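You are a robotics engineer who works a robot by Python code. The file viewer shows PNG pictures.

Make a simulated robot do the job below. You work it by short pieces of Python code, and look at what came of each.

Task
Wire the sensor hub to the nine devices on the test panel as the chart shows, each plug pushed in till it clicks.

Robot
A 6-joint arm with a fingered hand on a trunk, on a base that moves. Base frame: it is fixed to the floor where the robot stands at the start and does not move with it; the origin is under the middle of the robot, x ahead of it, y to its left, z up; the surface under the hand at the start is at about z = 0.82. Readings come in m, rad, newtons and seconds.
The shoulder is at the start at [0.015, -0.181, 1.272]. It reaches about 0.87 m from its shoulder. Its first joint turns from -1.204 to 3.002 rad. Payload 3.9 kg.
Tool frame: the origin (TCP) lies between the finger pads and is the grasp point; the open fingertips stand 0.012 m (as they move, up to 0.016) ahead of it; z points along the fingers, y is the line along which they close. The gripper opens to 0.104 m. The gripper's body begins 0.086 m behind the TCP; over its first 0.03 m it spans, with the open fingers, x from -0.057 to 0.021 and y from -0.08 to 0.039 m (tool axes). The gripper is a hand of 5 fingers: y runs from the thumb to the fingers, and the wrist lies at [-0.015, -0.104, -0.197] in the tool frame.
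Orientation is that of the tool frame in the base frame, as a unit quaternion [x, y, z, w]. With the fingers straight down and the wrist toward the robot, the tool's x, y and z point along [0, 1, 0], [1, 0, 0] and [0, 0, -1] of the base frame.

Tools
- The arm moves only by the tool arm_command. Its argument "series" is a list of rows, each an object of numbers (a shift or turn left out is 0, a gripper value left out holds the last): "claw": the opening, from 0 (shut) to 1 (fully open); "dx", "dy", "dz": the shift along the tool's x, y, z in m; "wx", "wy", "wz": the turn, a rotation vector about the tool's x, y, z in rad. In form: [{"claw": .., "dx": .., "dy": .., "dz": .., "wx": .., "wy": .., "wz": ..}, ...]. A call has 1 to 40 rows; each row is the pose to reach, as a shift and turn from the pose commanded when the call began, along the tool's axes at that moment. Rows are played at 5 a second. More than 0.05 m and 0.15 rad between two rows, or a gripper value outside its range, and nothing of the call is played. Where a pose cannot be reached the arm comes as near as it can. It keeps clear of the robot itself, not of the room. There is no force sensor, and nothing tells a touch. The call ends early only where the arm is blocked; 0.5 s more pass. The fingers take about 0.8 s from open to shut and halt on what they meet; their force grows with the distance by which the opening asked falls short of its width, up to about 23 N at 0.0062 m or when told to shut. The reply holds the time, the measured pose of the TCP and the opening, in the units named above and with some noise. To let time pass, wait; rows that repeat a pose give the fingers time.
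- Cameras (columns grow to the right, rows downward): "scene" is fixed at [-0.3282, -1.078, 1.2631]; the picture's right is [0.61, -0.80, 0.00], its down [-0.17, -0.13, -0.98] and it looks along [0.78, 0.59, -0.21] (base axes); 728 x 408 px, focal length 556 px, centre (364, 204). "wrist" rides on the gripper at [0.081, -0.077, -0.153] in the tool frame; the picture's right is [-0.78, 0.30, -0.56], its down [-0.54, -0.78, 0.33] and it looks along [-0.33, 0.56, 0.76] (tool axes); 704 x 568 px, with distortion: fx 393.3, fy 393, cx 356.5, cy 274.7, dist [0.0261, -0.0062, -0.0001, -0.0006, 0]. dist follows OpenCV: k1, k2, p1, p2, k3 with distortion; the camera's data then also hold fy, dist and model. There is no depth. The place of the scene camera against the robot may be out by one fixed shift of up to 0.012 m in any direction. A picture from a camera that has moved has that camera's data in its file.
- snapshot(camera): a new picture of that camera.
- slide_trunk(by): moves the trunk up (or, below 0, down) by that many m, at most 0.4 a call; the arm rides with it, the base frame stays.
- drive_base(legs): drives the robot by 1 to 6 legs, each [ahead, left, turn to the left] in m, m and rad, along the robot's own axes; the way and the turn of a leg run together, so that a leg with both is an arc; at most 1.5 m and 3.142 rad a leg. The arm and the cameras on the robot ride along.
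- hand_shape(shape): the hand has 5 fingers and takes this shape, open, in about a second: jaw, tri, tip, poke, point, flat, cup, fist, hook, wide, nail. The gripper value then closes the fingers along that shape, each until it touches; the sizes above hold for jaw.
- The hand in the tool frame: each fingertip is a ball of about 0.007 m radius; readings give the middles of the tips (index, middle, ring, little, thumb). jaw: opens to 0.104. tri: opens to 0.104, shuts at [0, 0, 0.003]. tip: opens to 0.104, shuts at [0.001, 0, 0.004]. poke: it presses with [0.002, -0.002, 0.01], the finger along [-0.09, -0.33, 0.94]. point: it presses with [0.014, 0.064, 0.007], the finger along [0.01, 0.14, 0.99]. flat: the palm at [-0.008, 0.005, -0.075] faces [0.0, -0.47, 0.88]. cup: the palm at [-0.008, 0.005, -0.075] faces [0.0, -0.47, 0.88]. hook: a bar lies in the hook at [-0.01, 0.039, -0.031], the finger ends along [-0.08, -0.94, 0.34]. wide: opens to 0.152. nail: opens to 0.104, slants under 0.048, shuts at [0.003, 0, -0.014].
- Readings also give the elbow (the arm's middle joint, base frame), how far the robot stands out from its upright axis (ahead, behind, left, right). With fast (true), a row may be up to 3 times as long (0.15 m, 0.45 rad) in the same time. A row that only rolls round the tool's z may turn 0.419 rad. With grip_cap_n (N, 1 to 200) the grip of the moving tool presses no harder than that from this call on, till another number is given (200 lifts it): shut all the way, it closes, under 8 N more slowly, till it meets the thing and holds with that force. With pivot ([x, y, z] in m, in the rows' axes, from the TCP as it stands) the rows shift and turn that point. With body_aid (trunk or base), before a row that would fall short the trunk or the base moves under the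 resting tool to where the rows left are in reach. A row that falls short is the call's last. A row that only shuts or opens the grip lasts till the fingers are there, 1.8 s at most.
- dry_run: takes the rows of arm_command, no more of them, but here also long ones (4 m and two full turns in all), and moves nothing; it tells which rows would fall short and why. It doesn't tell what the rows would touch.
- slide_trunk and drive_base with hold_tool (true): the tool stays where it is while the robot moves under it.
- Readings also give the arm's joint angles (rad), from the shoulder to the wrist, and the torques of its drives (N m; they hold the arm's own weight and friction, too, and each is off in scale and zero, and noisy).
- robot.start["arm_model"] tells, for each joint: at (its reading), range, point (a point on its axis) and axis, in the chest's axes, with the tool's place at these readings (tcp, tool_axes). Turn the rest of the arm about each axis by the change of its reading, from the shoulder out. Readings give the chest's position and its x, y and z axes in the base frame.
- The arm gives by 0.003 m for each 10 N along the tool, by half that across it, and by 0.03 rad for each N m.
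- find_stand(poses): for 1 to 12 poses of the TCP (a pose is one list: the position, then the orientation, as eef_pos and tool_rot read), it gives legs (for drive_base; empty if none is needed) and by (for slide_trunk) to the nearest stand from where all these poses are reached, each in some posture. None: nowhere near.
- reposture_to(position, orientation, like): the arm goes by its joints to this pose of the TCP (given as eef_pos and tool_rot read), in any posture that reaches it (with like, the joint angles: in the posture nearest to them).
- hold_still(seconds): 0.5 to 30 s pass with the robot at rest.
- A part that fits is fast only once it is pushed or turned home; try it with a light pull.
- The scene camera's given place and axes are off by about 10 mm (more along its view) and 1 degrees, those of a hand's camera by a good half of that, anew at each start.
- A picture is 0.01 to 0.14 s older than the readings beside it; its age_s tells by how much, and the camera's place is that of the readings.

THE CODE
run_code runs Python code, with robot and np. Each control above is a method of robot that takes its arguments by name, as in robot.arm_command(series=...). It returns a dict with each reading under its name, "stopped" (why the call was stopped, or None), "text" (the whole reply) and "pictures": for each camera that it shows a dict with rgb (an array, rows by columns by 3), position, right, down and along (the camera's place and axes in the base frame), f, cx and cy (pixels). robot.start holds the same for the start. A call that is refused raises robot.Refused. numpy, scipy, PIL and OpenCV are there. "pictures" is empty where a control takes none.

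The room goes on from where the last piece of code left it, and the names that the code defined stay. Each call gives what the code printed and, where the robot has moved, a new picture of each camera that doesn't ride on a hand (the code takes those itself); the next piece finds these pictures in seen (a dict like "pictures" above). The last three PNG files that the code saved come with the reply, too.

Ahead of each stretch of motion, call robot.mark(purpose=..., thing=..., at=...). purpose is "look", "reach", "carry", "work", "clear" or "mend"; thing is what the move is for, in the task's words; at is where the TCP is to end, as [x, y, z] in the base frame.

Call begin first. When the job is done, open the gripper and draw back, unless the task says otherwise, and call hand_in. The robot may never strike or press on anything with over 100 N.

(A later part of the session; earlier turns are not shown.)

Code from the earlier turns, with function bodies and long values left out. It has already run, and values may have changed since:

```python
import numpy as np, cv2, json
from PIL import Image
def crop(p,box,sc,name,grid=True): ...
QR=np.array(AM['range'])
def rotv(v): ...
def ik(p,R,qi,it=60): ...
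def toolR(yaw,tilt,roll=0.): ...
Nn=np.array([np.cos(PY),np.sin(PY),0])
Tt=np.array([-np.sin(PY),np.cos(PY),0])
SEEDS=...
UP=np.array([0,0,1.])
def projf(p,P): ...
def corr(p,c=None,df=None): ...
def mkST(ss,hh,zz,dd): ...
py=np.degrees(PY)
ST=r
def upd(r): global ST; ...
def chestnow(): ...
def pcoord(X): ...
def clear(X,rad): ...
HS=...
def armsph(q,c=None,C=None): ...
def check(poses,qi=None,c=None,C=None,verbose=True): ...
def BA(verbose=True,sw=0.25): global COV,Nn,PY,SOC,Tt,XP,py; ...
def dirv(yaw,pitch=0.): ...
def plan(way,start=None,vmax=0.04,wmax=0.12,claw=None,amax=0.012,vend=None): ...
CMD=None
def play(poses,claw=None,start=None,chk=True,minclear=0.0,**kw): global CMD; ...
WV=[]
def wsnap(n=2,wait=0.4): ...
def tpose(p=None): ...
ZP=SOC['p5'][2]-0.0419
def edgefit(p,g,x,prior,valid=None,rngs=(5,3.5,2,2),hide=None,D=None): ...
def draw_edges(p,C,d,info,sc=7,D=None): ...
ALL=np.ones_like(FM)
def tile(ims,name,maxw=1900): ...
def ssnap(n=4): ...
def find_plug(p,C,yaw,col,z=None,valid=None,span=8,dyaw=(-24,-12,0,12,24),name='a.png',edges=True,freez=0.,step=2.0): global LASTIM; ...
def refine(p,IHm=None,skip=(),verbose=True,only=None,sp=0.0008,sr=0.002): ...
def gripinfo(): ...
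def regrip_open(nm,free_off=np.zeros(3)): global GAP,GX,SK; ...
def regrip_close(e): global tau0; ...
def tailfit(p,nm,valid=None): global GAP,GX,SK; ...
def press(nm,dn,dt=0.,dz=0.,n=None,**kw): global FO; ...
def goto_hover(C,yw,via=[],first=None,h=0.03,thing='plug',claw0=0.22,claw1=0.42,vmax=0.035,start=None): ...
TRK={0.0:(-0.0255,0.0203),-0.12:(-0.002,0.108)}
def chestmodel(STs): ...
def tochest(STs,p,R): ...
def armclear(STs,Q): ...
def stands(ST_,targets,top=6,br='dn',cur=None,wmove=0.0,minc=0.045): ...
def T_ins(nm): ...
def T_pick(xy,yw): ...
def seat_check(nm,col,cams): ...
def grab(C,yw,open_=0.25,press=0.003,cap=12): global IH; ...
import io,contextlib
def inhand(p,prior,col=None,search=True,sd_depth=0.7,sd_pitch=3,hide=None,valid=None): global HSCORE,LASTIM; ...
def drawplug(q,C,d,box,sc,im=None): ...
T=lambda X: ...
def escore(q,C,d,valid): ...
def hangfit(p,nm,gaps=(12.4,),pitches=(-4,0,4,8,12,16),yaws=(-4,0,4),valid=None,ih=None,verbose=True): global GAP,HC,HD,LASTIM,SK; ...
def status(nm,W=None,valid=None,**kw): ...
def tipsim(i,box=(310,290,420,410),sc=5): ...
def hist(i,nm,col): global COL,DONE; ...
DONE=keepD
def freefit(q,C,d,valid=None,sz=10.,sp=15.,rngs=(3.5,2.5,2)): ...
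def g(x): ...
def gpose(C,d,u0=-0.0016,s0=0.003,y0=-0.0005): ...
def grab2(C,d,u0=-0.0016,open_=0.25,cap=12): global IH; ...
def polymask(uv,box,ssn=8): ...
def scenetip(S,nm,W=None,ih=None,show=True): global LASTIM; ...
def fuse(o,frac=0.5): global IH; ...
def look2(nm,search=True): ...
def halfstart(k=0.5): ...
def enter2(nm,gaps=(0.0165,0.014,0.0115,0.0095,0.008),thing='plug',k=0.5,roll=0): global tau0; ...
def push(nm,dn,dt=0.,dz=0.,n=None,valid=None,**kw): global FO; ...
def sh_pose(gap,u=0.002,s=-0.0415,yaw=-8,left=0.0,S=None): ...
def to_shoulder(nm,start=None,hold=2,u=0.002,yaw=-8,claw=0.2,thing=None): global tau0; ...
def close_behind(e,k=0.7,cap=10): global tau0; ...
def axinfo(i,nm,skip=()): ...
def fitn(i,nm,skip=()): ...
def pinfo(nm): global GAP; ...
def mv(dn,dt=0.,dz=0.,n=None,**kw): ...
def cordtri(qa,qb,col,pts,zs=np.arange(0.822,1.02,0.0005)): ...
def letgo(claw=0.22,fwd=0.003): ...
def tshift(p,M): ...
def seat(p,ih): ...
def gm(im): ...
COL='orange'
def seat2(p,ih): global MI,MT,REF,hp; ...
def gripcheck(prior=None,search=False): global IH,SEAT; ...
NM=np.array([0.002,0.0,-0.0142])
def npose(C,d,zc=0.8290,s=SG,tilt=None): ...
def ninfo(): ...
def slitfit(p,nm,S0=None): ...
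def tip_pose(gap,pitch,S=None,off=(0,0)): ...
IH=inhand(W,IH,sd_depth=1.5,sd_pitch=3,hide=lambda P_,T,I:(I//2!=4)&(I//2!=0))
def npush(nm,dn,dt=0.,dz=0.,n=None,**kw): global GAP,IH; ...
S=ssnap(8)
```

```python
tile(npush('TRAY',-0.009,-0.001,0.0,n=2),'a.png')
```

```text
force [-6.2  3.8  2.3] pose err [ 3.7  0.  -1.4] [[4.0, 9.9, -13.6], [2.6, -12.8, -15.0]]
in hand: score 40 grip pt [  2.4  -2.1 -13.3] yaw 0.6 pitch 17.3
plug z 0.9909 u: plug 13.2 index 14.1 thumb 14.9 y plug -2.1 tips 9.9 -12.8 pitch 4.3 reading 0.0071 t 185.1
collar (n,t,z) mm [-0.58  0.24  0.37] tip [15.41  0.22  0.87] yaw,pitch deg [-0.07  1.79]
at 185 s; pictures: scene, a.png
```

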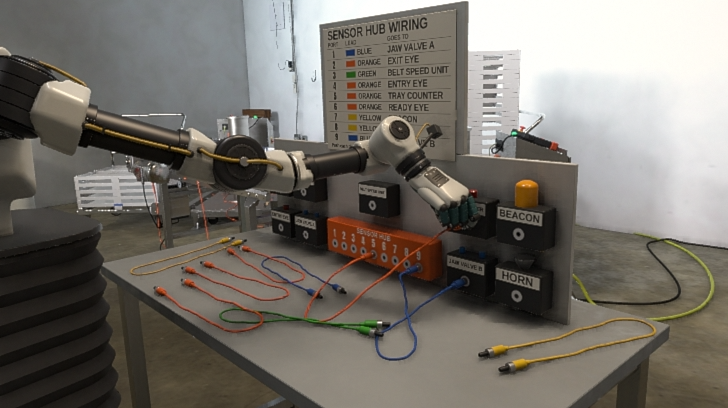

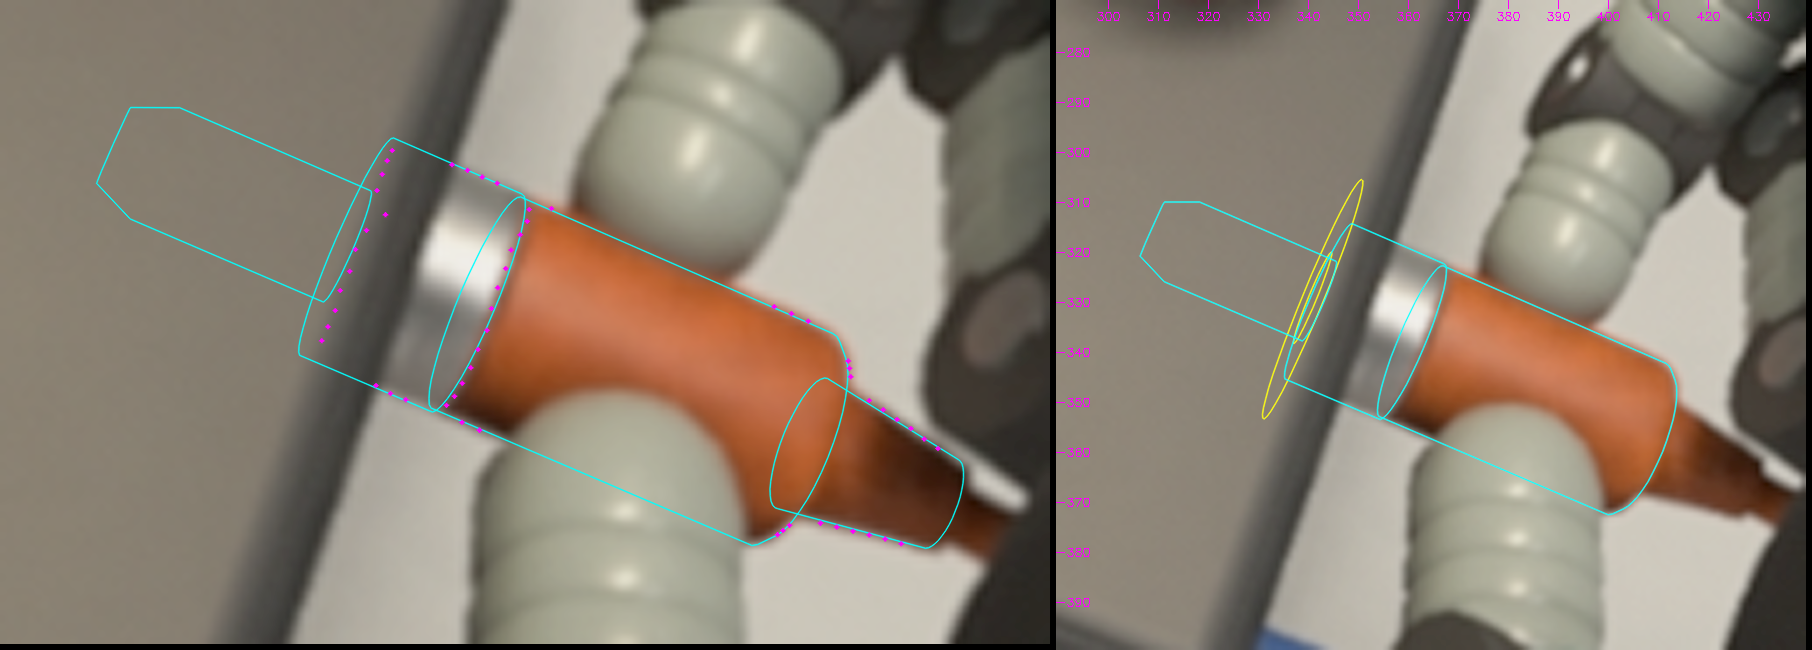

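```python
DONE.append('TRAY')
print(QR); print(TRK); print(ST['chest position'],ST['chest axes']); print({k:v for k,v in ST.items() if k not in('pictures','text')})
S=ssnap(8); YR=[]
for xy,yw in (((0.46,-0.73),158),((0.43,-0.78),158)):
    YR.append(find_plug(S,np.r_[xy,ZP],yw,'yellow',span=16,edges=False,name=None)); i_=LASTIM
    YR[-1]=YR[-1]+(i_,)
tile([y[2] for y in YR],'a.png')
```

```text
[[-1.1519  2.9671]
 [-0.4014  2.5656]
 [ 0.      0.    ]
 [ 0.0349  2.5133]
 [-2.8623  2.8623]
 [-2.0071  2.0071]
 [-3.002   3.002 ]]
{-0.12: (-0.002, 0.108), -0.01: (-0.0237, 0.027)}
[-0.019, -0.0049, 1.2612] [[0.9996, 0.0009, -0.0273], [-0.0008, 1.0, 0.0044], [0.0273, -0.0044, 0.9996]]
{'stopped': None, 'time_s': 185.1, 'eef_pos': [0.625, -0.5871, 0.9797], 'tool_rot': [0.981, -0.096, 0.169, 0.017], 'finger_gap': 0.0071, 'shape': 'nail', 'fingertips': [[0.004, 0.0099, -0.0136], [-0.0097, -0.0022, -0.0593], [-0.0254, -0.0051, -0.0655], [-0.0366, -0.006, -0.0703], [0.0026, -0.0128, -0.015]], 'joint angles': [1.082, 0.401, 0.0, 0.543, -0.436, -1.26, 1.621], 'joint torques': [17.65, 4.92, 0.12, 6.9, -1.41, -0.67, -0.35], 'elbow': [0.2968, -0.3105, 1.1386], "joints allow a turn about the tool's z of": [0.0, -2.094], 'trunk travel left (down, up)': [-0.365, 0.092], 'robot x, y, heading': [0.0023, -0.0032, -0.0], 'stands out': [0.638, 0.284, 0.284, 0.64], 'chest position': [-0.019, -0.0049, 1.2612], 'chest axes': [[0.9996, 0.0009, -0.0273], [-0.0008, 1.0, 0.0044], [0.0273, -0.0044, 0.9996]]}
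plug at [ 0.459  -0.7256  0.8287] yaw 152.2 shift [-1.9  2.5] 
plug at [ 0.432  -0.7732  0.8287] yaw 154.8 shift [1.6 5.8]
at 185 s; pictures: a.png
```

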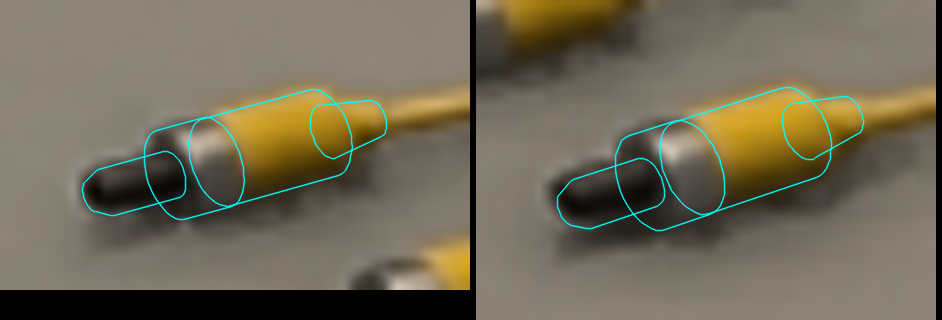

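```python
print(SEEDS)
TN=29; SN=-0.0255
def npose(C,d,zc=0.8290,s=None,tilt=None):
    R=toolR(np.degrees(np.arctan2(d[1],d[0])),TN if tilt is None else tilt); G_=C+d*(SN if s is None else s); G_[2]=zc; return G_-R@NM,R
def N_pick(xy,yw): gp,gR=npose(np.r_[xy[:2],ZP],dirv(np.radians(yw))); return [(gp,gR),(gp+UP*0.05,gR)]
def N_ins(nm,roll=0,tilt=28):
    R=toolR(py,tilt,roll); return [(SOC[nm]+Nn*(SN-g)-R@NM,R) for g in (0.045,-0.008)]
print('roll sign: camera (n,t,z) for roll +18',(np.array([Nn,Tt,UP])@toolR(py,28,18)@(HS[0,:3]-NM)).round(3))
G_=mkST(np.arange(-1.0,0.11,0.05),np.arange(-30,106,15),(-0.1,-0.01,0.08),(-0.15,-0.08,0.0,0.05))
TY=N_pick(YR[1][0],YR[1][1])+N_pick(YR[0][0],YR[0][1])
for br in ('dn','up'):
    print(br,'picks'); stands(G_,TY,top=4,br=br)
    for rl in (0,25):
        print(br,'picks+HORN roll',rl); stands(G_,TY+N_ins('HORN',rl),top=3,br=br)
```

```text
{'up': [[-0.45, 2.18, 0, 2.0, 0.8, -0.5, 1.4], [-0.6, 2.2, 0, 1.5, 0.8, -0.5, 2.7], [-0.6, 2.2, 0, 1.5, 0.8, -0.5, -0.5], [-0.6, 2.2, 0, 1.5, 0.8, -0.5, -2.5]], 'up+': [[-0.6, 2.2, 0, 1.5, -1.0, 1.0, 0.0], [-0.6, 2.2, 0, 1.5, -1.0, 1.0, 2.0], [-0.6, 2.2, 0, 1.5, -1.0, 1.0, -2.0]], 'dn': [[0.6, 0.5, 0, 1.2, -0.3, -1.2, 1.8], [0.6, 0.5, 0, 1.2, -0.3, -1.2, 0], [0.6, 0.5, 0, 1.2, -0.3, -1.2, -1.8]]}
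roll sign: camera (n,t,z) for roll +18 [0.005 0.024 0.176]
dn picks
s -0.85 d 0.05 h 45 z -0.01 margins [0.72 0.68 0.71 0.71] clear [0.14 0.15 0.1  0.1 ]
s -0.90 d 0.05 h 45 z -0.01 margins [0.73 0.69 0.67 0.65] clear [0.14 0.15 0.09 0.1 ]
s -1.00 d 0.05 h 60 z -0.01 margins [0.66 0.66 0.58 0.66] clear [0.14 0.15 0.1  0.11]
s -0.65 d 0.05 h 30 z -0.01 margins [0.63 0.58 0.6  0.59] clear [0.12 0.13 0.08 0.09]
dn picks+HORN roll 0
s -0.65 d 0.05 h 45 z 0.08 margins [0.49 0.49 0.49 0.54 0.35 0.36] clear [0.11 0.11 0.07 0.07 0.1  0.1 ]
s -0.65 d 0.00 h 30 z -0.01 margins [0.49 0.48 0.48 0.47 0.36 0.34] clear [0.12 0.12 0.07 0.08 0.1  0.1 ]
s -0.60 d 0.00 h 30 z -0.01 margins [0.46 0.5  0.45 0.48 0.34 0.48] clear [0.11 0.12 0.07 0.08 0.09 0.09]
dn picks+HORN roll 25
s -0.70 d 0.00 h 30 z -0.01 margins [0.49 0.46 0.48 0.46 0.42 0.5 ] clear [0.12 0.13 0.07 0.08 0.12 0.1 ]
s -0.65 d 0.00 h 30 z -0.01 margins [0.49 0.48 0.48 0.47 0.38 0.51] clear [0.12 0.12 0.07 0.08 0.1  0.09]
s -0.60 d 0.00 h 30 z -0.01 margins [0.46 0.5  0.45 0.48 0.35 0.47] clear [0.11 0.12 0.07 0.08 0.09 0.09]
up picks
s -0.90 d 0.00 h 60 z -0.10 margins [ 0.11 -1.   -1.   -1.  ] clear [0.12 0.22 0.22 0.22]
s -1.00 d -0.08 h 75 z -0.10 margins [-1.    0.09 -1.   -1.  ] clear [0.22 0.12 0.22 0.22]
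s -0.70 d 0.05 h 45 z -0.01 margins [-1.    0.05 -1.   -1.  ] clear [0.21 0.1  0.21 0.21]
s -0.65 d 0.00 h 45 z -0.10 margins [-1. -1.  0. -1.] clear [0.22 0.22 0.06 0.22]
up picks+HORN roll 0
s -0.70 d 0.05 h 60 z -0.10 margins [-1.   -1.   -1.   -1.    0.41  0.3 ] clear [0.21 0.21 0.21 0.21 0.14 0.12]
s -0.55 d 0.05 h 45 z -0.10 margins [-1.   -1.   -1.   -1.    0.36  0.25] clear [0.18 0.18 0.18 0.18 0.14 0.12]
s -0.80 d 0.05 h 75 z -0.10 margins [-1.   -1.   -1.   -1.    0.3   0.25] clear [0.22 0.22 0.22 0.22 0.14 0.12]
up picks+HORN roll 25
s -0.65 d 0.00 h 45 z -0.10 margins [-1.   -1.    0.   -1.    0.41  0.27] clear [0.22 0.22 0.06 0.22 0.16 0.12]
s -0.90 d 0.05 h 75 z -0.10 margins [-1.   -1.   -1.   -1.    0.42  0.39] clear [0.22 0.22 0.22 0.22 0.16 0.12]
s -0.65 d 0.05 h 45 z -0.10 margins [-1.   -1.   -1.   -1.    0.37  0.41] clear [0.18 0.18 0.18 0.18 0.16 0.12]
at 185 s; pictures: none, as the robot has not moved
```

```python
G_=mkST(np.arange(-0.8,-0.29,0.025),np.arange(10,66,5),(-0.05,-0.01,0.04,0.08),(-0.08,-0.04,0.0,0.025,0.05))
mid=[(np.array([0.50,-0.72,0.88]),toolR(y_,29)) for y_ in (115,70,30)]
print('all'); sa,qa=stands(G_,TY+mid+N_ins('HORN',0)+N_ins('p8',-18),top=6)
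print(qa[:,0].round(2))
```

```text
all
s -0.67 d 0.05 h 35 z 0.04 margins [ 0.6   0.61  0.59  0.66  0.7   0.63  0.48  0.36  0.41 -1.   -1.  ] clear [0.12 0.13 0.08 0.08 0.16 0.12 0.09 0.1  0.1  0.25 0.25]
s -0.70 d 0.05 h 35 z 0.04 margins [ 0.62  0.65  0.6   0.66  0.77  0.67  0.43  0.38  0.27 -1.   -1.  ] clear [0.12 0.13 0.08 0.09 0.16 0.11 0.09 0.1  0.1  0.26 0.26]
s -0.65 d 0.05 h 30 z 0.04 margins [ 0.58  0.61  0.56  0.58  0.77  0.65  0.44  0.37  0.43 -1.   -1.  ] clear [0.12 0.12 0.07 0.08 0.15 0.11 0.09 0.1  0.1  0.25 0.25]
s -0.62 d 0.05 h 30 z 0.04 margins [ 0.56  0.6   0.55  0.6   0.71  0.62  0.51  0.39  0.46 -1.   -1.  ] clear [0.11 0.12 0.07 0.08 0.15 0.12 0.09 0.1  0.1  0.25 0.25]
s -0.72 d 0.05 h 40 z 0.04 margins [ 0.62  0.61  0.61  0.67  0.72  0.66  0.48  0.34  0.26 -1.   -1.  ] clear [0.12 0.13 0.08 0.09 0.16 0.11 0.09 0.1  0.11 0.25 0.25]
s -0.70 d 0.03 h 35 z -0.01 margins [ 0.61  0.59  0.62  0.61  0.73  0.57  0.49  0.29  0.43 -1.   -1.  ] clear [0.13 0.13 0.08 0.09 0.16 0.09 0.06 0.1  0.1  0.24 0.24]
[[ 0.08  0.78  0.    1.27  1.59 -1.3  -0.73]
 [ 0.01  0.9   0.    1.44  1.68 -1.26 -0.6 ]
 [ 0.23  0.66  0.    1.19  1.44 -1.32 -0.66]
 [ 0.17  0.76  0.    1.38  1.5  -1.32 -0.51]
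 [-0.12  0.78  0.    1.75  1.05 -0.82  0.37]
 [-0.17  0.42  0.    1.88 -0.01 -1.01  1.36]
 [ 0.02  0.08  0.    1.71 -0.62 -1.37  1.86]
 [ 0.54  0.01  0.    0.91 -0.75 -1.65  2.53]
 [ 0.73  0.08  0.    0.57 -0.71 -1.5   2.6 ]
 [ 0.    0.    0.    0.    0.    0.    0.  ]
 [ 0.    0.    0.    0.    0.    0.    0.  ]]
at 185 s; pictures: none, as the robot has not moved
```

```python
def basepose(): return np.array(ST['robot x, y, heading'])
def standxy(s,d,h): return np.r_[(s*Tt+d*Nn)[:2],np.radians(h)]
def leg_to(goal):
    b=basepose(); th=goal[2]-b[2]; c,s=np.cos(b[2]),np.sin(b[2]); D=np.array([[c,s],[-s,c]])@(goal[:2]-b[:2])
    V=np.eye(2) if abs(th)<1e-4 else np.array([[np.sin(th),-(1-np.cos(th))],[1-np.cos(th),np.sin(th)]])/th
    return [float(v) for v in np.r_[np.linalg.solve(V,D),th]]
def ride(goal,pose_,frac=1.0,back=False):
    """where a pose that rides with the base ends up (back: where it must be now to end up there)"""
    b=basepose(); a,l,th=np.array(leg_to(goal))*frac; V=np.eye(2) if abs(th)<1e-4 else np.array([[np.sin(th),-(1-np.cos(th))],[1-np.cos(th),np.sin(th)]])/th
    Rb=rotv(UP*b[2]); o=np.r_[b[:2],0]; o2=o+Rb@np.r_[V@[a,l],0]; Rz=rotv(UP*th)
    return (o+Rz.T@(pose_[0]-o2),Rz.T@pose_[1]) if back else (o2+Rz@(pose_[0]-o),Rz@pose_[1])
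def rideclear(goal,pose_,q=None):
    c,C=chestnow(); q=np.array(ST['joint angles']) if q is None else q; out=[]
    for f in np.linspace(0,1,21): c2,C2_=ride(goal,(c,C),f); out.append(clear(*armsph(q,c2,C2_)))
    return min(out)
GR=standxy(-0.62,0.0,30); V1=(np.array([0.47,-0.80,1.02]),toolR(55,29)); V0=ride(GR,V1,back=True); print(leg_to(GR),V0[0])
c0=CMD; a=(c0[0]+Nn*0.004,c0[1]); robot.mark(purpose='clear',thing='orange plug in TRAY COUNTER',at=V0[0].tolist())
ps=[a,a]+plan([(a[0]-Nn*0.02+UP*0.035,a[1]),V0],start=a,vmax=0.04); o=check(ps); print(rideclear(GR,V0,o['q']))
r=play(ps,start=c0,claw=[0.18,0.27]+[0.27]*(len(ps)-2),grip_cap_n=12)
S=ssnap(10); seat_check('TRAY','orange',[corr(S)]); seat_check('p5','orange',[corr(S)]); crop(S,(340,195,500,300),8,'a.png')
```

```text
[-0.2708099993680983, -0.5625991013807116, 0.5235987755982988] [ 0.4115 -0.4591  1.02  ]
{'err': 0.1397, 'margin': 0.16, 'sv': 0.012, 'jump': 0.32, 'clear': (0.013, 'chart', 0, 0), 'q': array([-0.17,  1.11,  0.  ,  2.35,  0.6 , -1.44,  1.86])}
(0.145, 'BEACON', 2)
NOT PLAYED {'err': 0.1397, 'margin': 0.16, 'sv': 0.012, 'jump': 0.32, 'clear': (0.013, 'chart', 0, 0), 'q': array([-0.17,  1.11,  0.  ,  2.35,  0.6 , -1.44,  1.86])}
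Traceback (most recent call last):
  File "code153", line 19, in <module>
    r=play(ps,start=c0,claw=[0.18,0.27]+[0.27]*(len(ps)-2),grip_cap_n=12)
  File "code17", line 37, in play
    if o['err']>0.002 or o['clear'][0]<minclear or o['margin']<0.03 or o['jump']>0.6: print('NOT PLAYED',o); raise RuntimeError('path')
                                                                                                             ^^^^^^^^^^^^^^^^^^^^^^^^^^
RuntimeError: path
at 185 s; pictures: none, as the robot has not moved
```

```python
def trace(ps,q=None,c=None,C=None):
    if c is None: c,C=chestnow()
    q=np.array(ST['joint angles']) if q is None else q
    for k,(p,R) in enumerate(ps):
        q,e=ik(C.T@(p-c),C.T@R,q); print(k,p.round(3),'e %.4f'%e,q.round(2),clear(*armsph(q,c,C)))
trace(ps)
```

```text
0 [ 0.626 -0.588  0.979] e 0.0000 [ 1.12  0.41  0.    0.47 -0.45 -1.22  1.63] (0.013, 'chart', 0)
1 [ 0.626 -0.588  0.979] e 0.0000 [ 1.12  0.41  0.    0.47 -0.45 -1.22  1.63] (0.013, 'chart', 0)
2 [ 0.621 -0.587  0.988] e 0.0000 [ 1.08  0.41  0.    0.57 -0.42 -1.28  1.6 ] (0.018, 'chart', 0)
3 [ 0.61  -0.585  1.006] e 0.0001 [ 1.02  0.43  0.    0.74 -0.38 -1.38  1.56] (0.03, 'chart', 0)
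4 [ 0.586 -0.572  1.015] e 0.0000 [ 0.85  0.47  0.    1.06 -0.27 -1.51  1.49] (0.06, 'TRAY', 2)
5 [ 0.556 -0.552  1.016] e 0.0000 [ 0.67  0.54  0.    1.37 -0.13 -1.59  1.47] (0.091, 'TRAY', 2)
6 [ 0.526 -0.533  1.016] e 0.0000 [ 0.49  0.64  0.    1.62  0.03 -1.64  1.5 ] (0.122, 'TRAY', 2)
7 [ 0.496 -0.513  1.017] e 0.0000 [ 0.29  0.78  0.    1.85  0.2  -1.62  1.6 ] (0.152, 'TRAY', 2)
8 [ 0.466 -0.494  1.018] e 0.0000 [-0.02  1.11  0.    2.05  0.42 -1.45  1.89] (0.183, 'TRAY', 2)
9 [ 0.439 -0.477  1.019] e 0.0629 [-0.1   1.11  0.    2.19  0.5  -1.44  1.89] (0.179, 'table', 4)
10 [ 0.421 -0.465  1.02 ] e 0.1128 [-0.15  1.11  0.    2.3   0.56 -1.44  1.87] (0.167, 'table', 4)
11 [ 0.411 -0.459  1.02 ] e 0.1397 [-0.17  1.11  0.    2.35  0.6  -1.44  1.86] (0.162, 'table', 4)
at 185 s; pictures: none, as the robot has not moved
```

```python
def qsolve(ps,q=None,c=None,C=None):
    if c is None: c,C=chestnow()
    return check(ps,qi=np.array(ST['joint angles']) if q is None else q,c=c,C=C,verbose=False)
Y2=(YR[1][0],dirv(np.radians(YR[1][1]))); gp,gR=npose(*Y2); cN,CN=ride(GR,chestnow()); out=[]
for x in (0.40,0.44,0.48):
  for y in (-0.52,-0.58,-0.64):
    for z in (0.97,1.02):
      for yw in (0,20,40):
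        V0=(np.array([x,y,z]),toolR(yw,29)); p1=plan([(a[0]-Nn*0.02+UP*0.035,a[1]),V0],start=a,vmax=0.04); o=qsolve(p1)
        if o['err']>0.002: continue
        V1=ride(GR,V0); rc=rideclear(GR,V0,o['q']); p2=plan([(gp+UP*0.08,gR),(gp+UP*0.035,gR)],start=V1,vmax=0.04); o2=qsolve(p2,o['q'],cN,CN)
        if o2['err']<0.002: out.append((len(p1)+len(p2),x,y,z,yw,rc[0],qsolve(p1[-3:],o['q'])['sv'],o2['sv'],o2['margin'],o2['clear'][0],V1[0].round(2)))
for o in sorted(out,key=lambda o:o[0]):
    if o[5]>0.07: print(o)
```

```text
(27, 0.48, -0.64, 0.97, 40, 0.078, 0.034, 0.025, 0.5, 0.029, array([ 0.62, -0.92,  0.97]))
at 185 s; pictures: none, as the robot has not moved
```

```python
out=[]
for x in (0.30,0.36,0.42,0.48):
  for y in (-0.52,-0.58,-0.64,-0.70):
    for z in (0.93,0.98):
      for yw in (-10,15,40,65):
        V0=(np.array([x,y,z]),toolR(yw,29)); p1=plan([(a[0]-Nn*0.02+UP*0.035,a[1]),(np.r_[0.5*(a[0][:2]+V0[0][:2]),1.01],toolR((yw-10)/2,26)),V0],start=a,vmax=0.04); o=qsolve(p1)
        if o['err']>0.002: continue
        V1=ride(GR,V0); rc=rideclear(GR,V0,o['q']); p2=plan([(gp+UP*0.08,gR),(gp+UP*0.035,gR)],start=V1,vmax=0.04); o2=qsolve(p2,o['q'],cN,CN)
        out.append((len(p1)+len(p2),x,y,z,yw,rc[0],qsolve(p1[-3:],o['q'])['sv'],o['margin'],o2['err'],o2['sv'],o2['margin'],o2['clear'][0],V1[0].round(2)))
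for o in sorted(out,key=lambda o:o[0]):
    if o[5]>0.05 and o[8]<0.002: print(o)
print(len(out))
```

```text
(28, 0.42, -0.64, 0.93, 65, 0.107, 0.026, 0.55, 0.0, 0.033, 0.5, 0.029, array([ 0.57, -0.95,  0.93]))
(28, 0.42, -0.7, 0.93, 40, 0.107, 0.019, 0.54, 0.0001, 0.019, 0.5, 0.029, array([ 0.6 , -1.  ,  0.93]))
(28, 0.42, -0.7, 0.93, 65, 0.109, 0.0, 0.35, 0.0001, 0.008, 0.46, 0.029, array([ 0.6 , -1.  ,  0.93]))
(28, 0.42, -0.7, 0.98, 65, 0.137, 0.021, 0.55, 0.0, 0.023, 0.5, 0.029, array([ 0.6 , -1.  ,  0.98]))
(28, 0.48, -0.52, 0.93, 40, 0.059, 0.04, 0.54, 0.0001, 0.012, 0.5, 0.029, array([ 0.56, -0.82,  0.93]))
(28, 0.48, -0.58, 0.93, 40, 0.065, 0.041, 0.54, 0.0001, 0.028, 0.5, 0.029, array([ 0.59, -0.87,  0.93]))
(28, 0.48, -0.64, 0.93, 40, 0.081, 0.05, 0.54, 0.0001, 0.043, 0.5, 0.029, array([ 0.62, -0.92,  0.93]))
(28, 0.48, -0.64, 0.93, 65, 0.063, 0.039, 0.55, 0.0, 0.04, 0.5, 0.029, array([ 0.62, -0.92,  0.93]))
(28, 0.48, -0.64, 0.98, 40, 0.08, 0.028, 0.54, 0.0001, 0.015, 0.5, 0.029, array([ 0.62, -0.92,  0.98]))
(28, 0.48, -0.64, 0.98, 65, 0.061, 0.041, 0.55, 0.0001, 0.041, 0.5, 0.029, array([ 0.62, -0.92,  0.98]))
(28, 0.48, -0.7, 0.93, 40, 0.099, 0.044, 0.54, 0.0, 0.044, 0.5, 0.029, array([ 0.65, -0.97,  0.93]))
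(28, 0.48, -0.7, 0.98, 40, 0.099, 0.042, 0.54, 0.0, 0.039, 0.5, 0.029, array([ 0.65, -0.97,  0.98]))
(29, 0.48, -0.64, 0.93, 15, 0.082, 0.065, 0.54, 0.0006, 0.0, 0.5, 0.029, array([ 0.62, -0.92,  0.93]))
(29, 0.48, -0.7, 0.93, 15, 0.088, 0.063, 0.55, 0.0001, 0.035, 0.5, 0.029, array([ 0.65, -0.97,  0.93]))
39
at 185 s; pictures: none, as the robot has not moved
```

```python
def holdcheck(goal,pose_,q):
    c,C=chestnow(); sv=9;mg=9;er=0;cl=(9,)
    for f in np.linspace(0,1,21):
        c2,C2_=ride(goal,(c,C),f); o=qsolve([pose_],q,c2,C2_); q=o['q'].astype(float); sv=min(sv,o['sv']); mg=min(mg,o['margin']); er=max(er,o['err']); cl=min(cl,o['clear'])
    return dict(err=er,sv=sv,margin=mg,clear=cl,q=q)
for x,y in ((0.50,-0.70),(0.53,-0.72),(0.52,-0.66),(0.48,-0.74),(0.54,-0.76)):
    for z in (0.92,):
      for yw in (20,35,50,65):
        V0=(np.array([x,y,z]),toolR(yw,29)); p1=plan([(a[0]-Nn*0.02+UP*0.035,a[1]),(np.array([0.555,-0.66,1.0]),toolR((yw-10)/2,26)),V0],start=a,vmax=0.04); o=qsolve(p1); o1=qsolve(p1[4:],qsolve(p1[:5])['q'])
        h=holdcheck(GR,V0,o['q']); p2=plan([(gp+UP*0.08,gR),(gp+UP*0.035,gR)],start=V0,vmax=0.04); o2=qsolve(p2,h['q'],cN,CN)
        print(x,y,z,yw,'|',o['err'],o1['sv'],o['clear'][0],'| hold',h['err'],h['sv'],h['margin'],h['clear'][0],'| on',o2['err'],o2['sv'],o2['margin'],len(p1),len(p2))
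```

```text
0.5 -0.7 0.92 20 | 0.0001 0.062 0.019 | hold 0 0.062 0.38 0.065 | on 0.0004 0.0 0.4 9 24
0.5 -0.7 0.92 35 | 0.0001 0.046 0.019 | hold 0.0001 0.046 0.49 0.063 | on 0.0001 0.016 0.47 11 21
0.5 -0.7 0.92 50 | 0.0046 0.004 0.019 | hold 0.0046 0.004 0.39 0.07 | on 0.0001 0.027 0.49 13 19
0.5 -0.7 0.92 65 | 0.0886 0.0 0.019 | hold 0.0888 0.0 0.0 0.048 | on 0.0001 0.038 0.5 15 17
0.53 -0.72 0.92 20 | 0.0001 0.04 0.019 | hold 0 0.04 0.41 0.07 | on 0.0001 0.019 0.42 9 24
0.53 -0.72 0.92 35 | 0.0128 0.008 0.019 | hold 0.0128 0.012 0.43 0.068 | on 0.0001 0.028 0.5 11 21
0.53 -0.72 0.92 50 | 0.0782 0.026 0.019 | hold 0.1715 0.0 0.0 0.057 | on 0.4701 0.022 0.0 13 19
0.53 -0.72 0.92 65 | 0.1346 0.0 0.019 | hold 0.1346 0.0 0.34 0.047 | on 0.0001 0.047 0.5 15 17
0.52 -0.66 0.92 20 | 0.0001 0.075 0.018 | hold 0 0.075 0.42 0.073 | on 0.0 0.04 0.44 9 24
0.52 -0.66 0.92 35 | 0.0001 0.06 0.019 | hold 0 0.06 0.52 0.066 | on 0.0001 0.046 0.5 11 21
0.52 -0.66 0.92 50 | 0.0001 0.039 0.019 | hold 0.0001 0.039 0.61 0.064 | on 0.0001 0.052 0.5 13 19
0.52 -0.66 0.92 65 | 0.0448 0.0 0.019 | hold 0.0447 0.0 0.34 0.067 | on 0.0001 0.058 0.5 15 17
0.48 -0.74 0.92 20 | 0.0001 0.047 0.019 | hold 0.0001 0.046 0.34 0.063 | on 0.0229 0.0 0.0 10 24
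0.48 -0.74 0.92 35 | 0.0001 0.019 0.019 | hold 0.1213 0.0 0.0 0.097 | on 0.11 0.0 0.0 11 21
0.48 -0.74 0.92 50 | 0.0751 0.006 0.019 | hold 0.0756 0.0 0.0 0.082 | on 0.0239 0.0 0.0 13 19
0.48 -0.74 0.92 65 | 0.1579 0.015 0.019 | hold 0.1578 0.0 0.42 0.077 | on 0.008 0.0 0.44 15 17
0.54 -0.76 0.92 20 | 0.0465 0.013 0.018 | hold 0.0465 0.013 0.39 0.067 | on 0.1443 0.0 0.0 10 24
0.54 -0.76 0.92 35 | 0.0804 0.027 0.019 | hold 0.0804 0.022 0.0 0.06 | on 0.1443 0.004 0.0 11 21
0.54 -0.76 0.92 50 | 0.1587 0.012 0.019 | hold 0.1621 0.0 0.0 0.049 | on 0.4701 0.022 0.0 13 19
0.54 -0.76 0.92 65 | 0.2352 0.018 0.019 | hold 0.2354 0.0 0.34 0.042 | on 0.0001 0.035 0.5 15 17
at 185 s; pictures: none, as the robot has not moved
```

```python
V0=(np.array([0.525,-0.665,0.925]),toolR(38,29))
robot.mark(purpose='clear',thing='orange plug in TRAY COUNTER',at=V0[0].tolist())
ps=[a,a]+plan([(a[0]-Nn*0.015+UP*0.035,a[1]),(np.array([0.56,-0.65,1.0]),toolR(12,26)),V0],start=a,vmax=0.04); o=check(ps); print(holdcheck(GR,V0,o['q']))
r=play(ps,start=c0,claw=[0.18,0.27]+[0.27]*(len(ps)-2),grip_cap_n=12)
W=wsnap(); Image.fromarray(W['rgb']).save('b.png'); S=ssnap(10); crop(S,(340,180,560,340),6,'a.png')
```

```text
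{'err': 0.0001, 'margin': 0.44, 'sv': 0.037, 'jump': 0.17, 'clear': (0.013, 'chart', 0, 0), 'q': array([ 0.48,  0.92,  0.  ,  1.  ,  0.9 , -0.86,  0.6 ])}
{'err': 0.0001, 'sv': 0.054, 'margin': 0.53, 'clear': (0.066, 'table', 12, 0), 'q': array([ 0.28,  0.16,  0.  ,  1.77, -0.42, -1.47,  1.53])}
t 189.1 pos [ 0.5233 -0.6631  0.9272] err mm [-1.7  1.9  2.2] mrad [ 3.  5. -3.] gap 0.0292
at 189 s; pictures: scene, b.png, a.png
```

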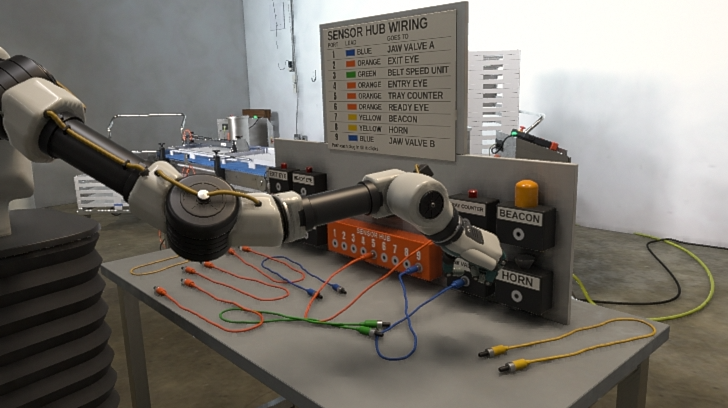

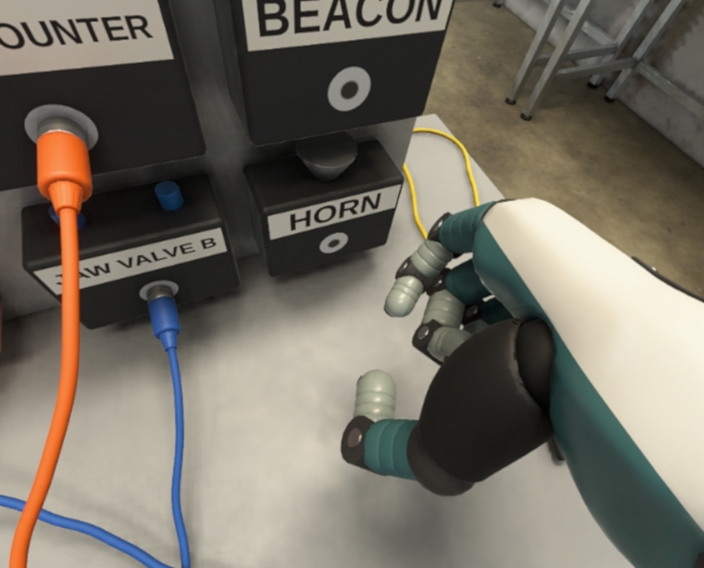

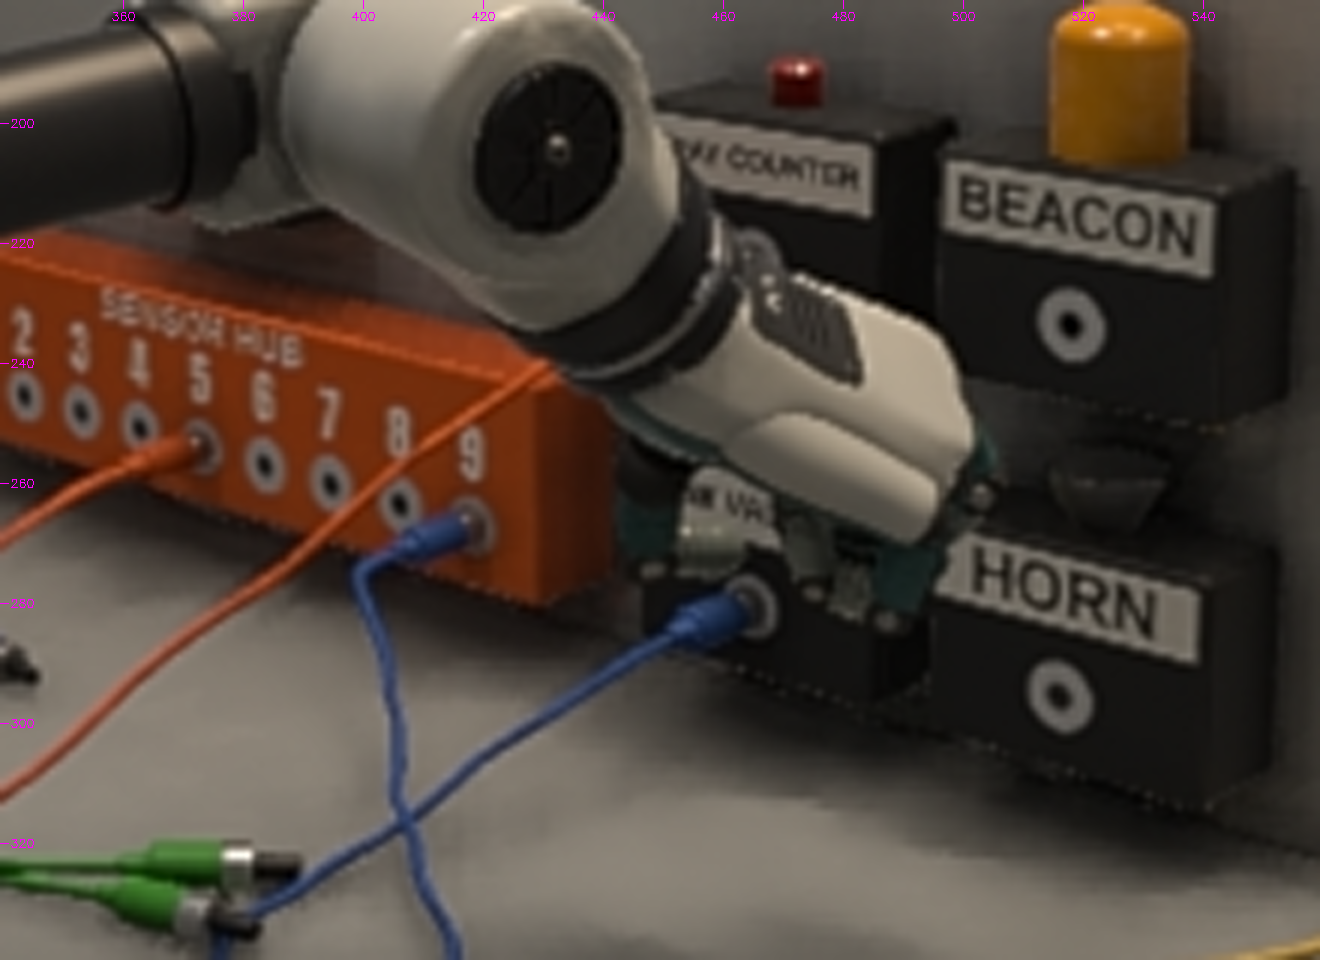

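```python
q2,ob=refine(W,None,skip=DONE); print({k:(projf(corr(W),SOC[k])-v).round(1) for k,v in ob.items()})
def homecheck(q,nm,col,valid=None):
    global COL
    S0=SOC[nm]; vv=S0-q['position']; vv-=Nn*(vv@Nn); vv/=np.linalg.norm(vv); a=np.cross(Nn,vv); valid=ALL if valid is None else valid
    g=lambda x:(S0-Nn*x[0]*1e-3+a*x[1]*1e-3,Nn)
    x0=max([(g0,l) for g0 in np.arange(-2,9,1.) for l in (-2,-1,0,1,2)],key=lambda x:escore(q,*g(x),valid))
    x,info=edgefit(q,g,np.array(x0,float),lambda x:[],valid,rngs=(2.5,2),hide=lambda P_,T,I:(I//2!=4)&(I//2!=0))
    print(nm,'gap %.1f side %.1f'%tuple(x),'score %.0f'%escore(q,*g(x),valid)); return draw_edges(q,*g(x),info,sc=5)
tile([homecheck(q2,'TRAY','orange'),homecheck(q2,'B','blue')],'a.png')
robot.mark(purpose='reach',thing='yellow lead on the right',at=V0[0].tolist())
r=upd(robot.drive_base(legs=[leg_to(GR)],hold_tool=True)); print(r['text'])
```

```text
rings ['HORN', 'BEACON'] res px 0.04 e mm [-0.3  0.5 -0.1] mrad [-0.9 -1.3  0.4] sd depth 0.36
{'HORN': array([-1.,  1.]), 'BEACON': array([-1.1,  1.3])}
TRAY gap 2.6 side 1.0 score 30
B gap 0.2 side 0.2 score 77
time_s: 202.1
eef_pos: [0.516, -0.6777, 0.9265]
tool_rot: [0.919, 0.306, 0.235, -0.079]
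finger_gap: 0.0292
shape: nail
fingertips: [[0.0034, 0.0222, -0.0139], [-0.0092, -0.0035, -0.0468], [-0.0255, -0.0068, -0.0553], [-0.036, -0.0075, -0.0619], [0.0028, -0.0214, -0.0146]]
joint angles: [0.293, 0.147, 0.0, 1.775, -0.433, -1.491, 1.51]
joint torques: [11.77, 3.37, -0.14, 5.86, -1.14, 0.63, -0.13]
elbow: [0.107, -0.7454, 0.9543]
trunk travel left (down, up): [-0.365, 0.092]
robot x, y, heading: [-0.1209, -0.604, 0.503]
stands out: [0.534, 0.307, 0.285, 0.432]
chest position: [-0.1382, -0.6212, 1.261]
chest axes: [[0.8767, 0.4804, -0.0246], [-0.4805, 0.877, 0.0022], [0.0227, 0.0099, 0.9997]]
at 202 s; pictures: scene, a.png
```

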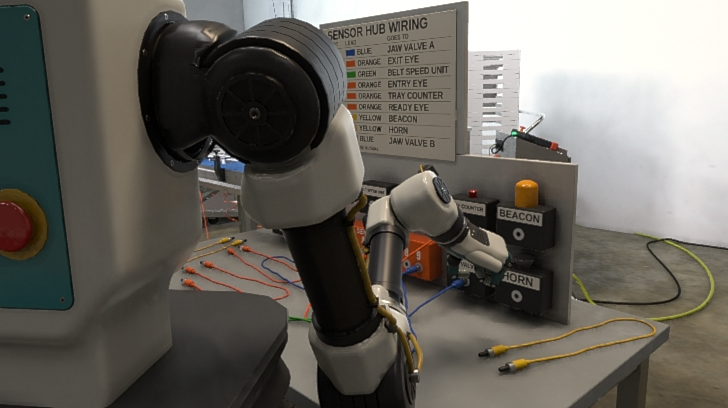

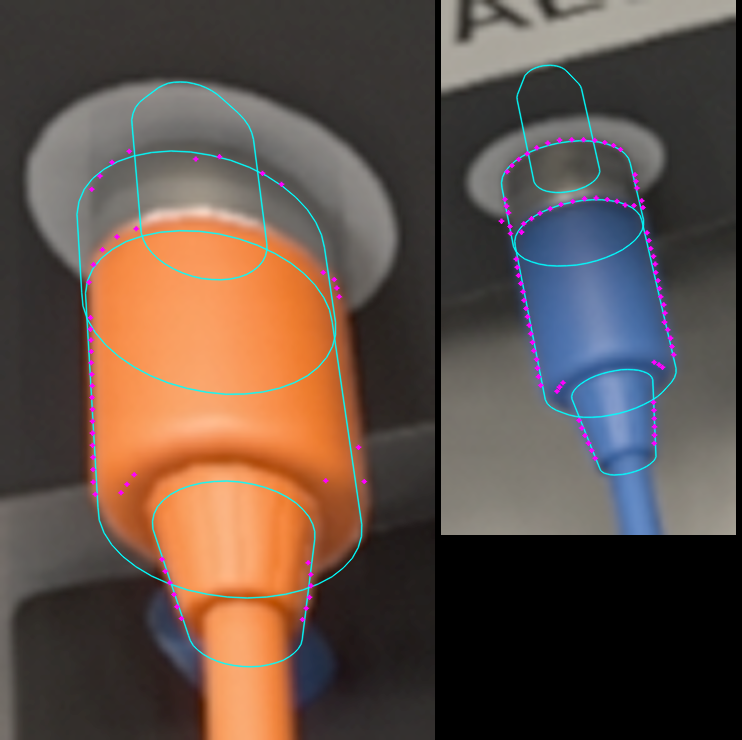

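```python
W=wsnap(); q2,ob=refine(W,None,skip=DONE,sp=0.003); print({k:(projf(corr(W),SOC[k])-v).round(1) for k,v in ob.items()}, tpose()[0])
st=tpose(); gp,gR=npose(*Y2)
for wp in ((np.array([0.52,-0.70,0.92]),toolR(80,29)),):
    ps=plan([wp,(gp+UP*0.07,gR),(gp+UP*0.028,gR)],start=st,vmax=0.04,wmax=0.14); print(len(ps)); check(ps)
```

```text
rings ['HORN', 'BEACON'] res px 0.04 e mm [ 0.2  0.3 -0.4] mrad [-0.1 -0.9  0.6] sd depth 0.45
{'HORN': array([-0.2,  0.4]), 'BEACON': array([0. , 0.2])} [ 0.5179 -0.6781  0.9266]
19
{'err': 0.0001, 'margin': 0.44, 'sv': 0.062, 'jump': 0.23, 'clear': (0.022, 'table', 4, 18), 'q': array([ 0.39,  0.81,  0.  ,  1.13,  1.55, -1.57, -0.75])}
at 202 s; pictures: none, as the robot has not moved
```

```python
COL='yellow'; robot.mark(purpose='reach',thing='outer plug of the right yellow lead',at=gp.tolist())
r=play(ps,start=st,claw=0.27); W=wsnap()
def hovermask():
    m=np.ones((568,704),np.uint8)
    cv2.fillPoly(m,[np.array([(350,430),(352,385),(360,370),(376,365),(392,371),(399,386),(400,430)])],0)
    cv2.fillPoly(m,[np.array([(378,280),(380,310),(392,322),(410,320),(425,295),(420,270)])],0)
    cv2.fillPoly(m,[np.array([(410,300),(409,345),(440,368),(422,400),(420,470),(704,470),(704,200),(470,200)])],0)
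    return m>0
FH=hovermask()
C2,y2=find_plug(W,Y2[0],YR[1][1],COL,span=8,name=None,valid=FH); tile([LASTIM,W['rgb']],'a.png')
```

```text
t 206.8 pos [ 0.448  -0.7827  0.844 ] err mm [-2.5 -0.9  0.4] mrad [-2.  6. -1.] gap 0.0292
plug at [ 0.4329 -0.772   0.8287] yaw 151.0 shift [ 0.2 -0.1] n 94 med 0.16
at 207 s; pictures: scene, a.png
```

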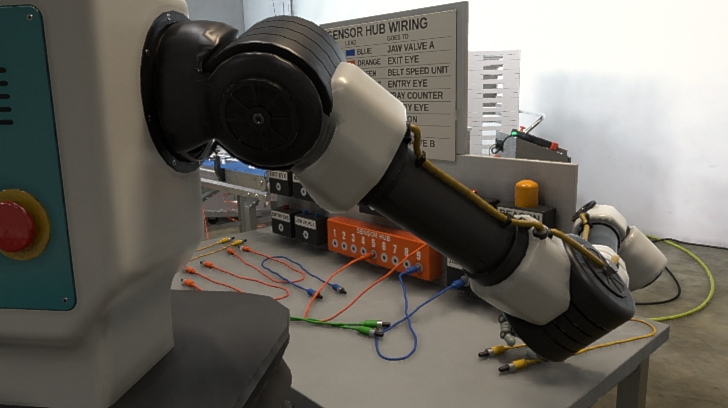

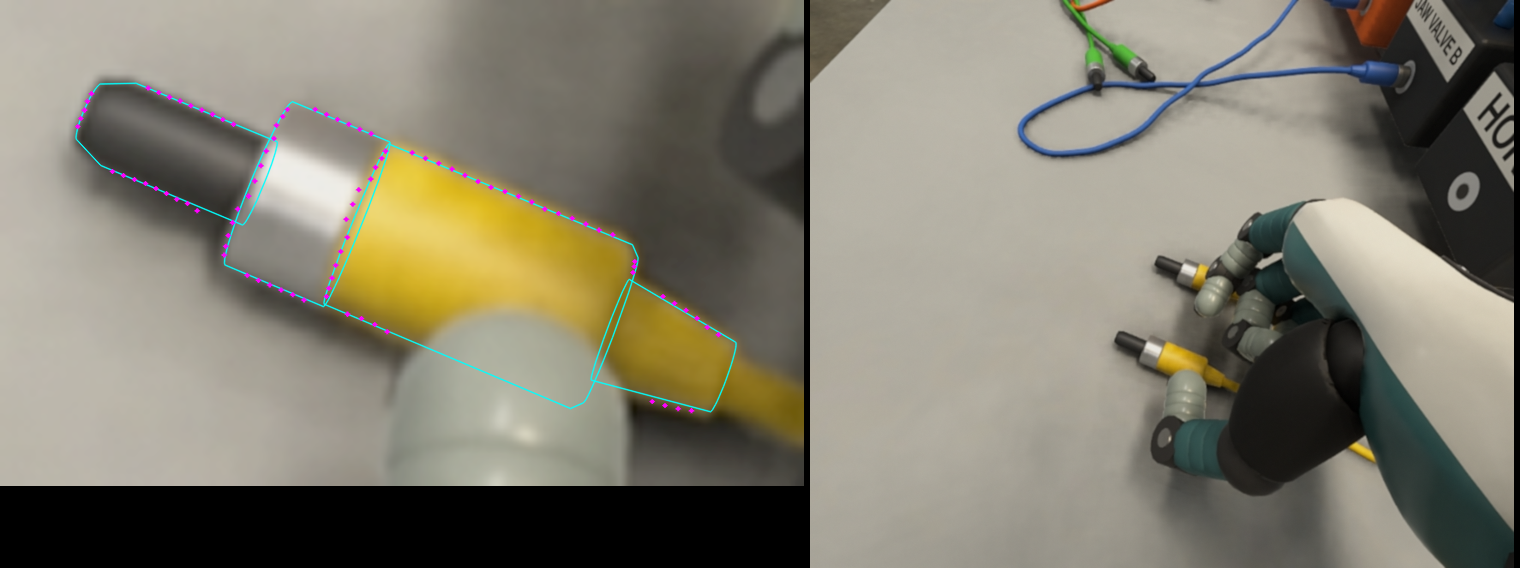

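```python
def ninfo():
    P,R=tpose(); G_=IH[0]+IH[1]*SN; f=np.array(ST['fingertips']); th=np.degrees(np.arcsin(IH[1][2])); un=np.array([IH[1][2],0,-IH[1][0]]); m=(f[0]+f[4])/2
    print('t %.1f plug z %.4f'%(ST['time_s'],(P+R@G_)[2]),'tips above plug %.1f %.1f'%((f[0]-G_)@un*1e3,(f[4]-G_)@un*1e3),'tips s %.1f'%((m-IH[0])@IH[1]*1e3),'y plug %.1f tips %.1f %.1f'%(G_[1]*1e3,f[0][1]*1e3,f[4][1]*1e3),'level at tilt %.1f yaw %.1f'%(th,np.degrees(-IH[1][1])),'reading %.1f'%(ST['finger_gap']*1e3))
def quiet(f,*a,**k):
    buf=io.StringIO()
    with contextlib.redirect_stdout(buf): return f(*a,**k)
def ngrab(C,d,cap=8,open_=0.24,zc=0.8290,tilt=None,s=None):
    global IH,IHG
    gp,gR=npose(C,d,zc=zc,tilt=tilt,s=s); st=tpose()
    ps=plan([(gp+UP*0.012,gR),(gp,gR)],start=st,vmax=0.012,wmax=0.06,amax=0.008,vend=0.004)
    r=quiet(play,ps,start=st,claw=open_,minclear=-0.014); f0=np.array(r['fingertips'])
    r=upd(robot.arm_command(series=[{'claw':0.0}],grip_cap_n=cap)); W=wsnap(wait=0.2); P,R=tpose()
    print('tcp off',((P-gp)*1e3).round(1),'curled tips',(f0[1:4]*1e3).round(0).tolist())
    IH=quiet(inhand,W,(R.T@(C-P),R.T@d),sd_depth=1,sd_pitch=1.5); IHG=IH; ninfo(); print('score %.0f'%HSCORE)
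d2=dirv(np.radians(y2)); ngrab(C2,d2); tile([LASTIM,crop(WV[-1],(280,260,470,440),4,None)],'a.png')
```

```text
tcp off [ 1.3 -1.8  0.2] curled tips [[-9.0, -4.0, -47.0], [-26.0, -7.0, -55.0], [-36.0, -8.0, -62.0]]
t 209.5 plug z 0.8299 tips above plug -1.8 1.2 tips s -26.6 y plug -2.7 tips 9.1 -14.4 level at tilt 29.2 yaw 0.6 reading 8.4
score 66
at 210 s; pictures: scene, a.png
```

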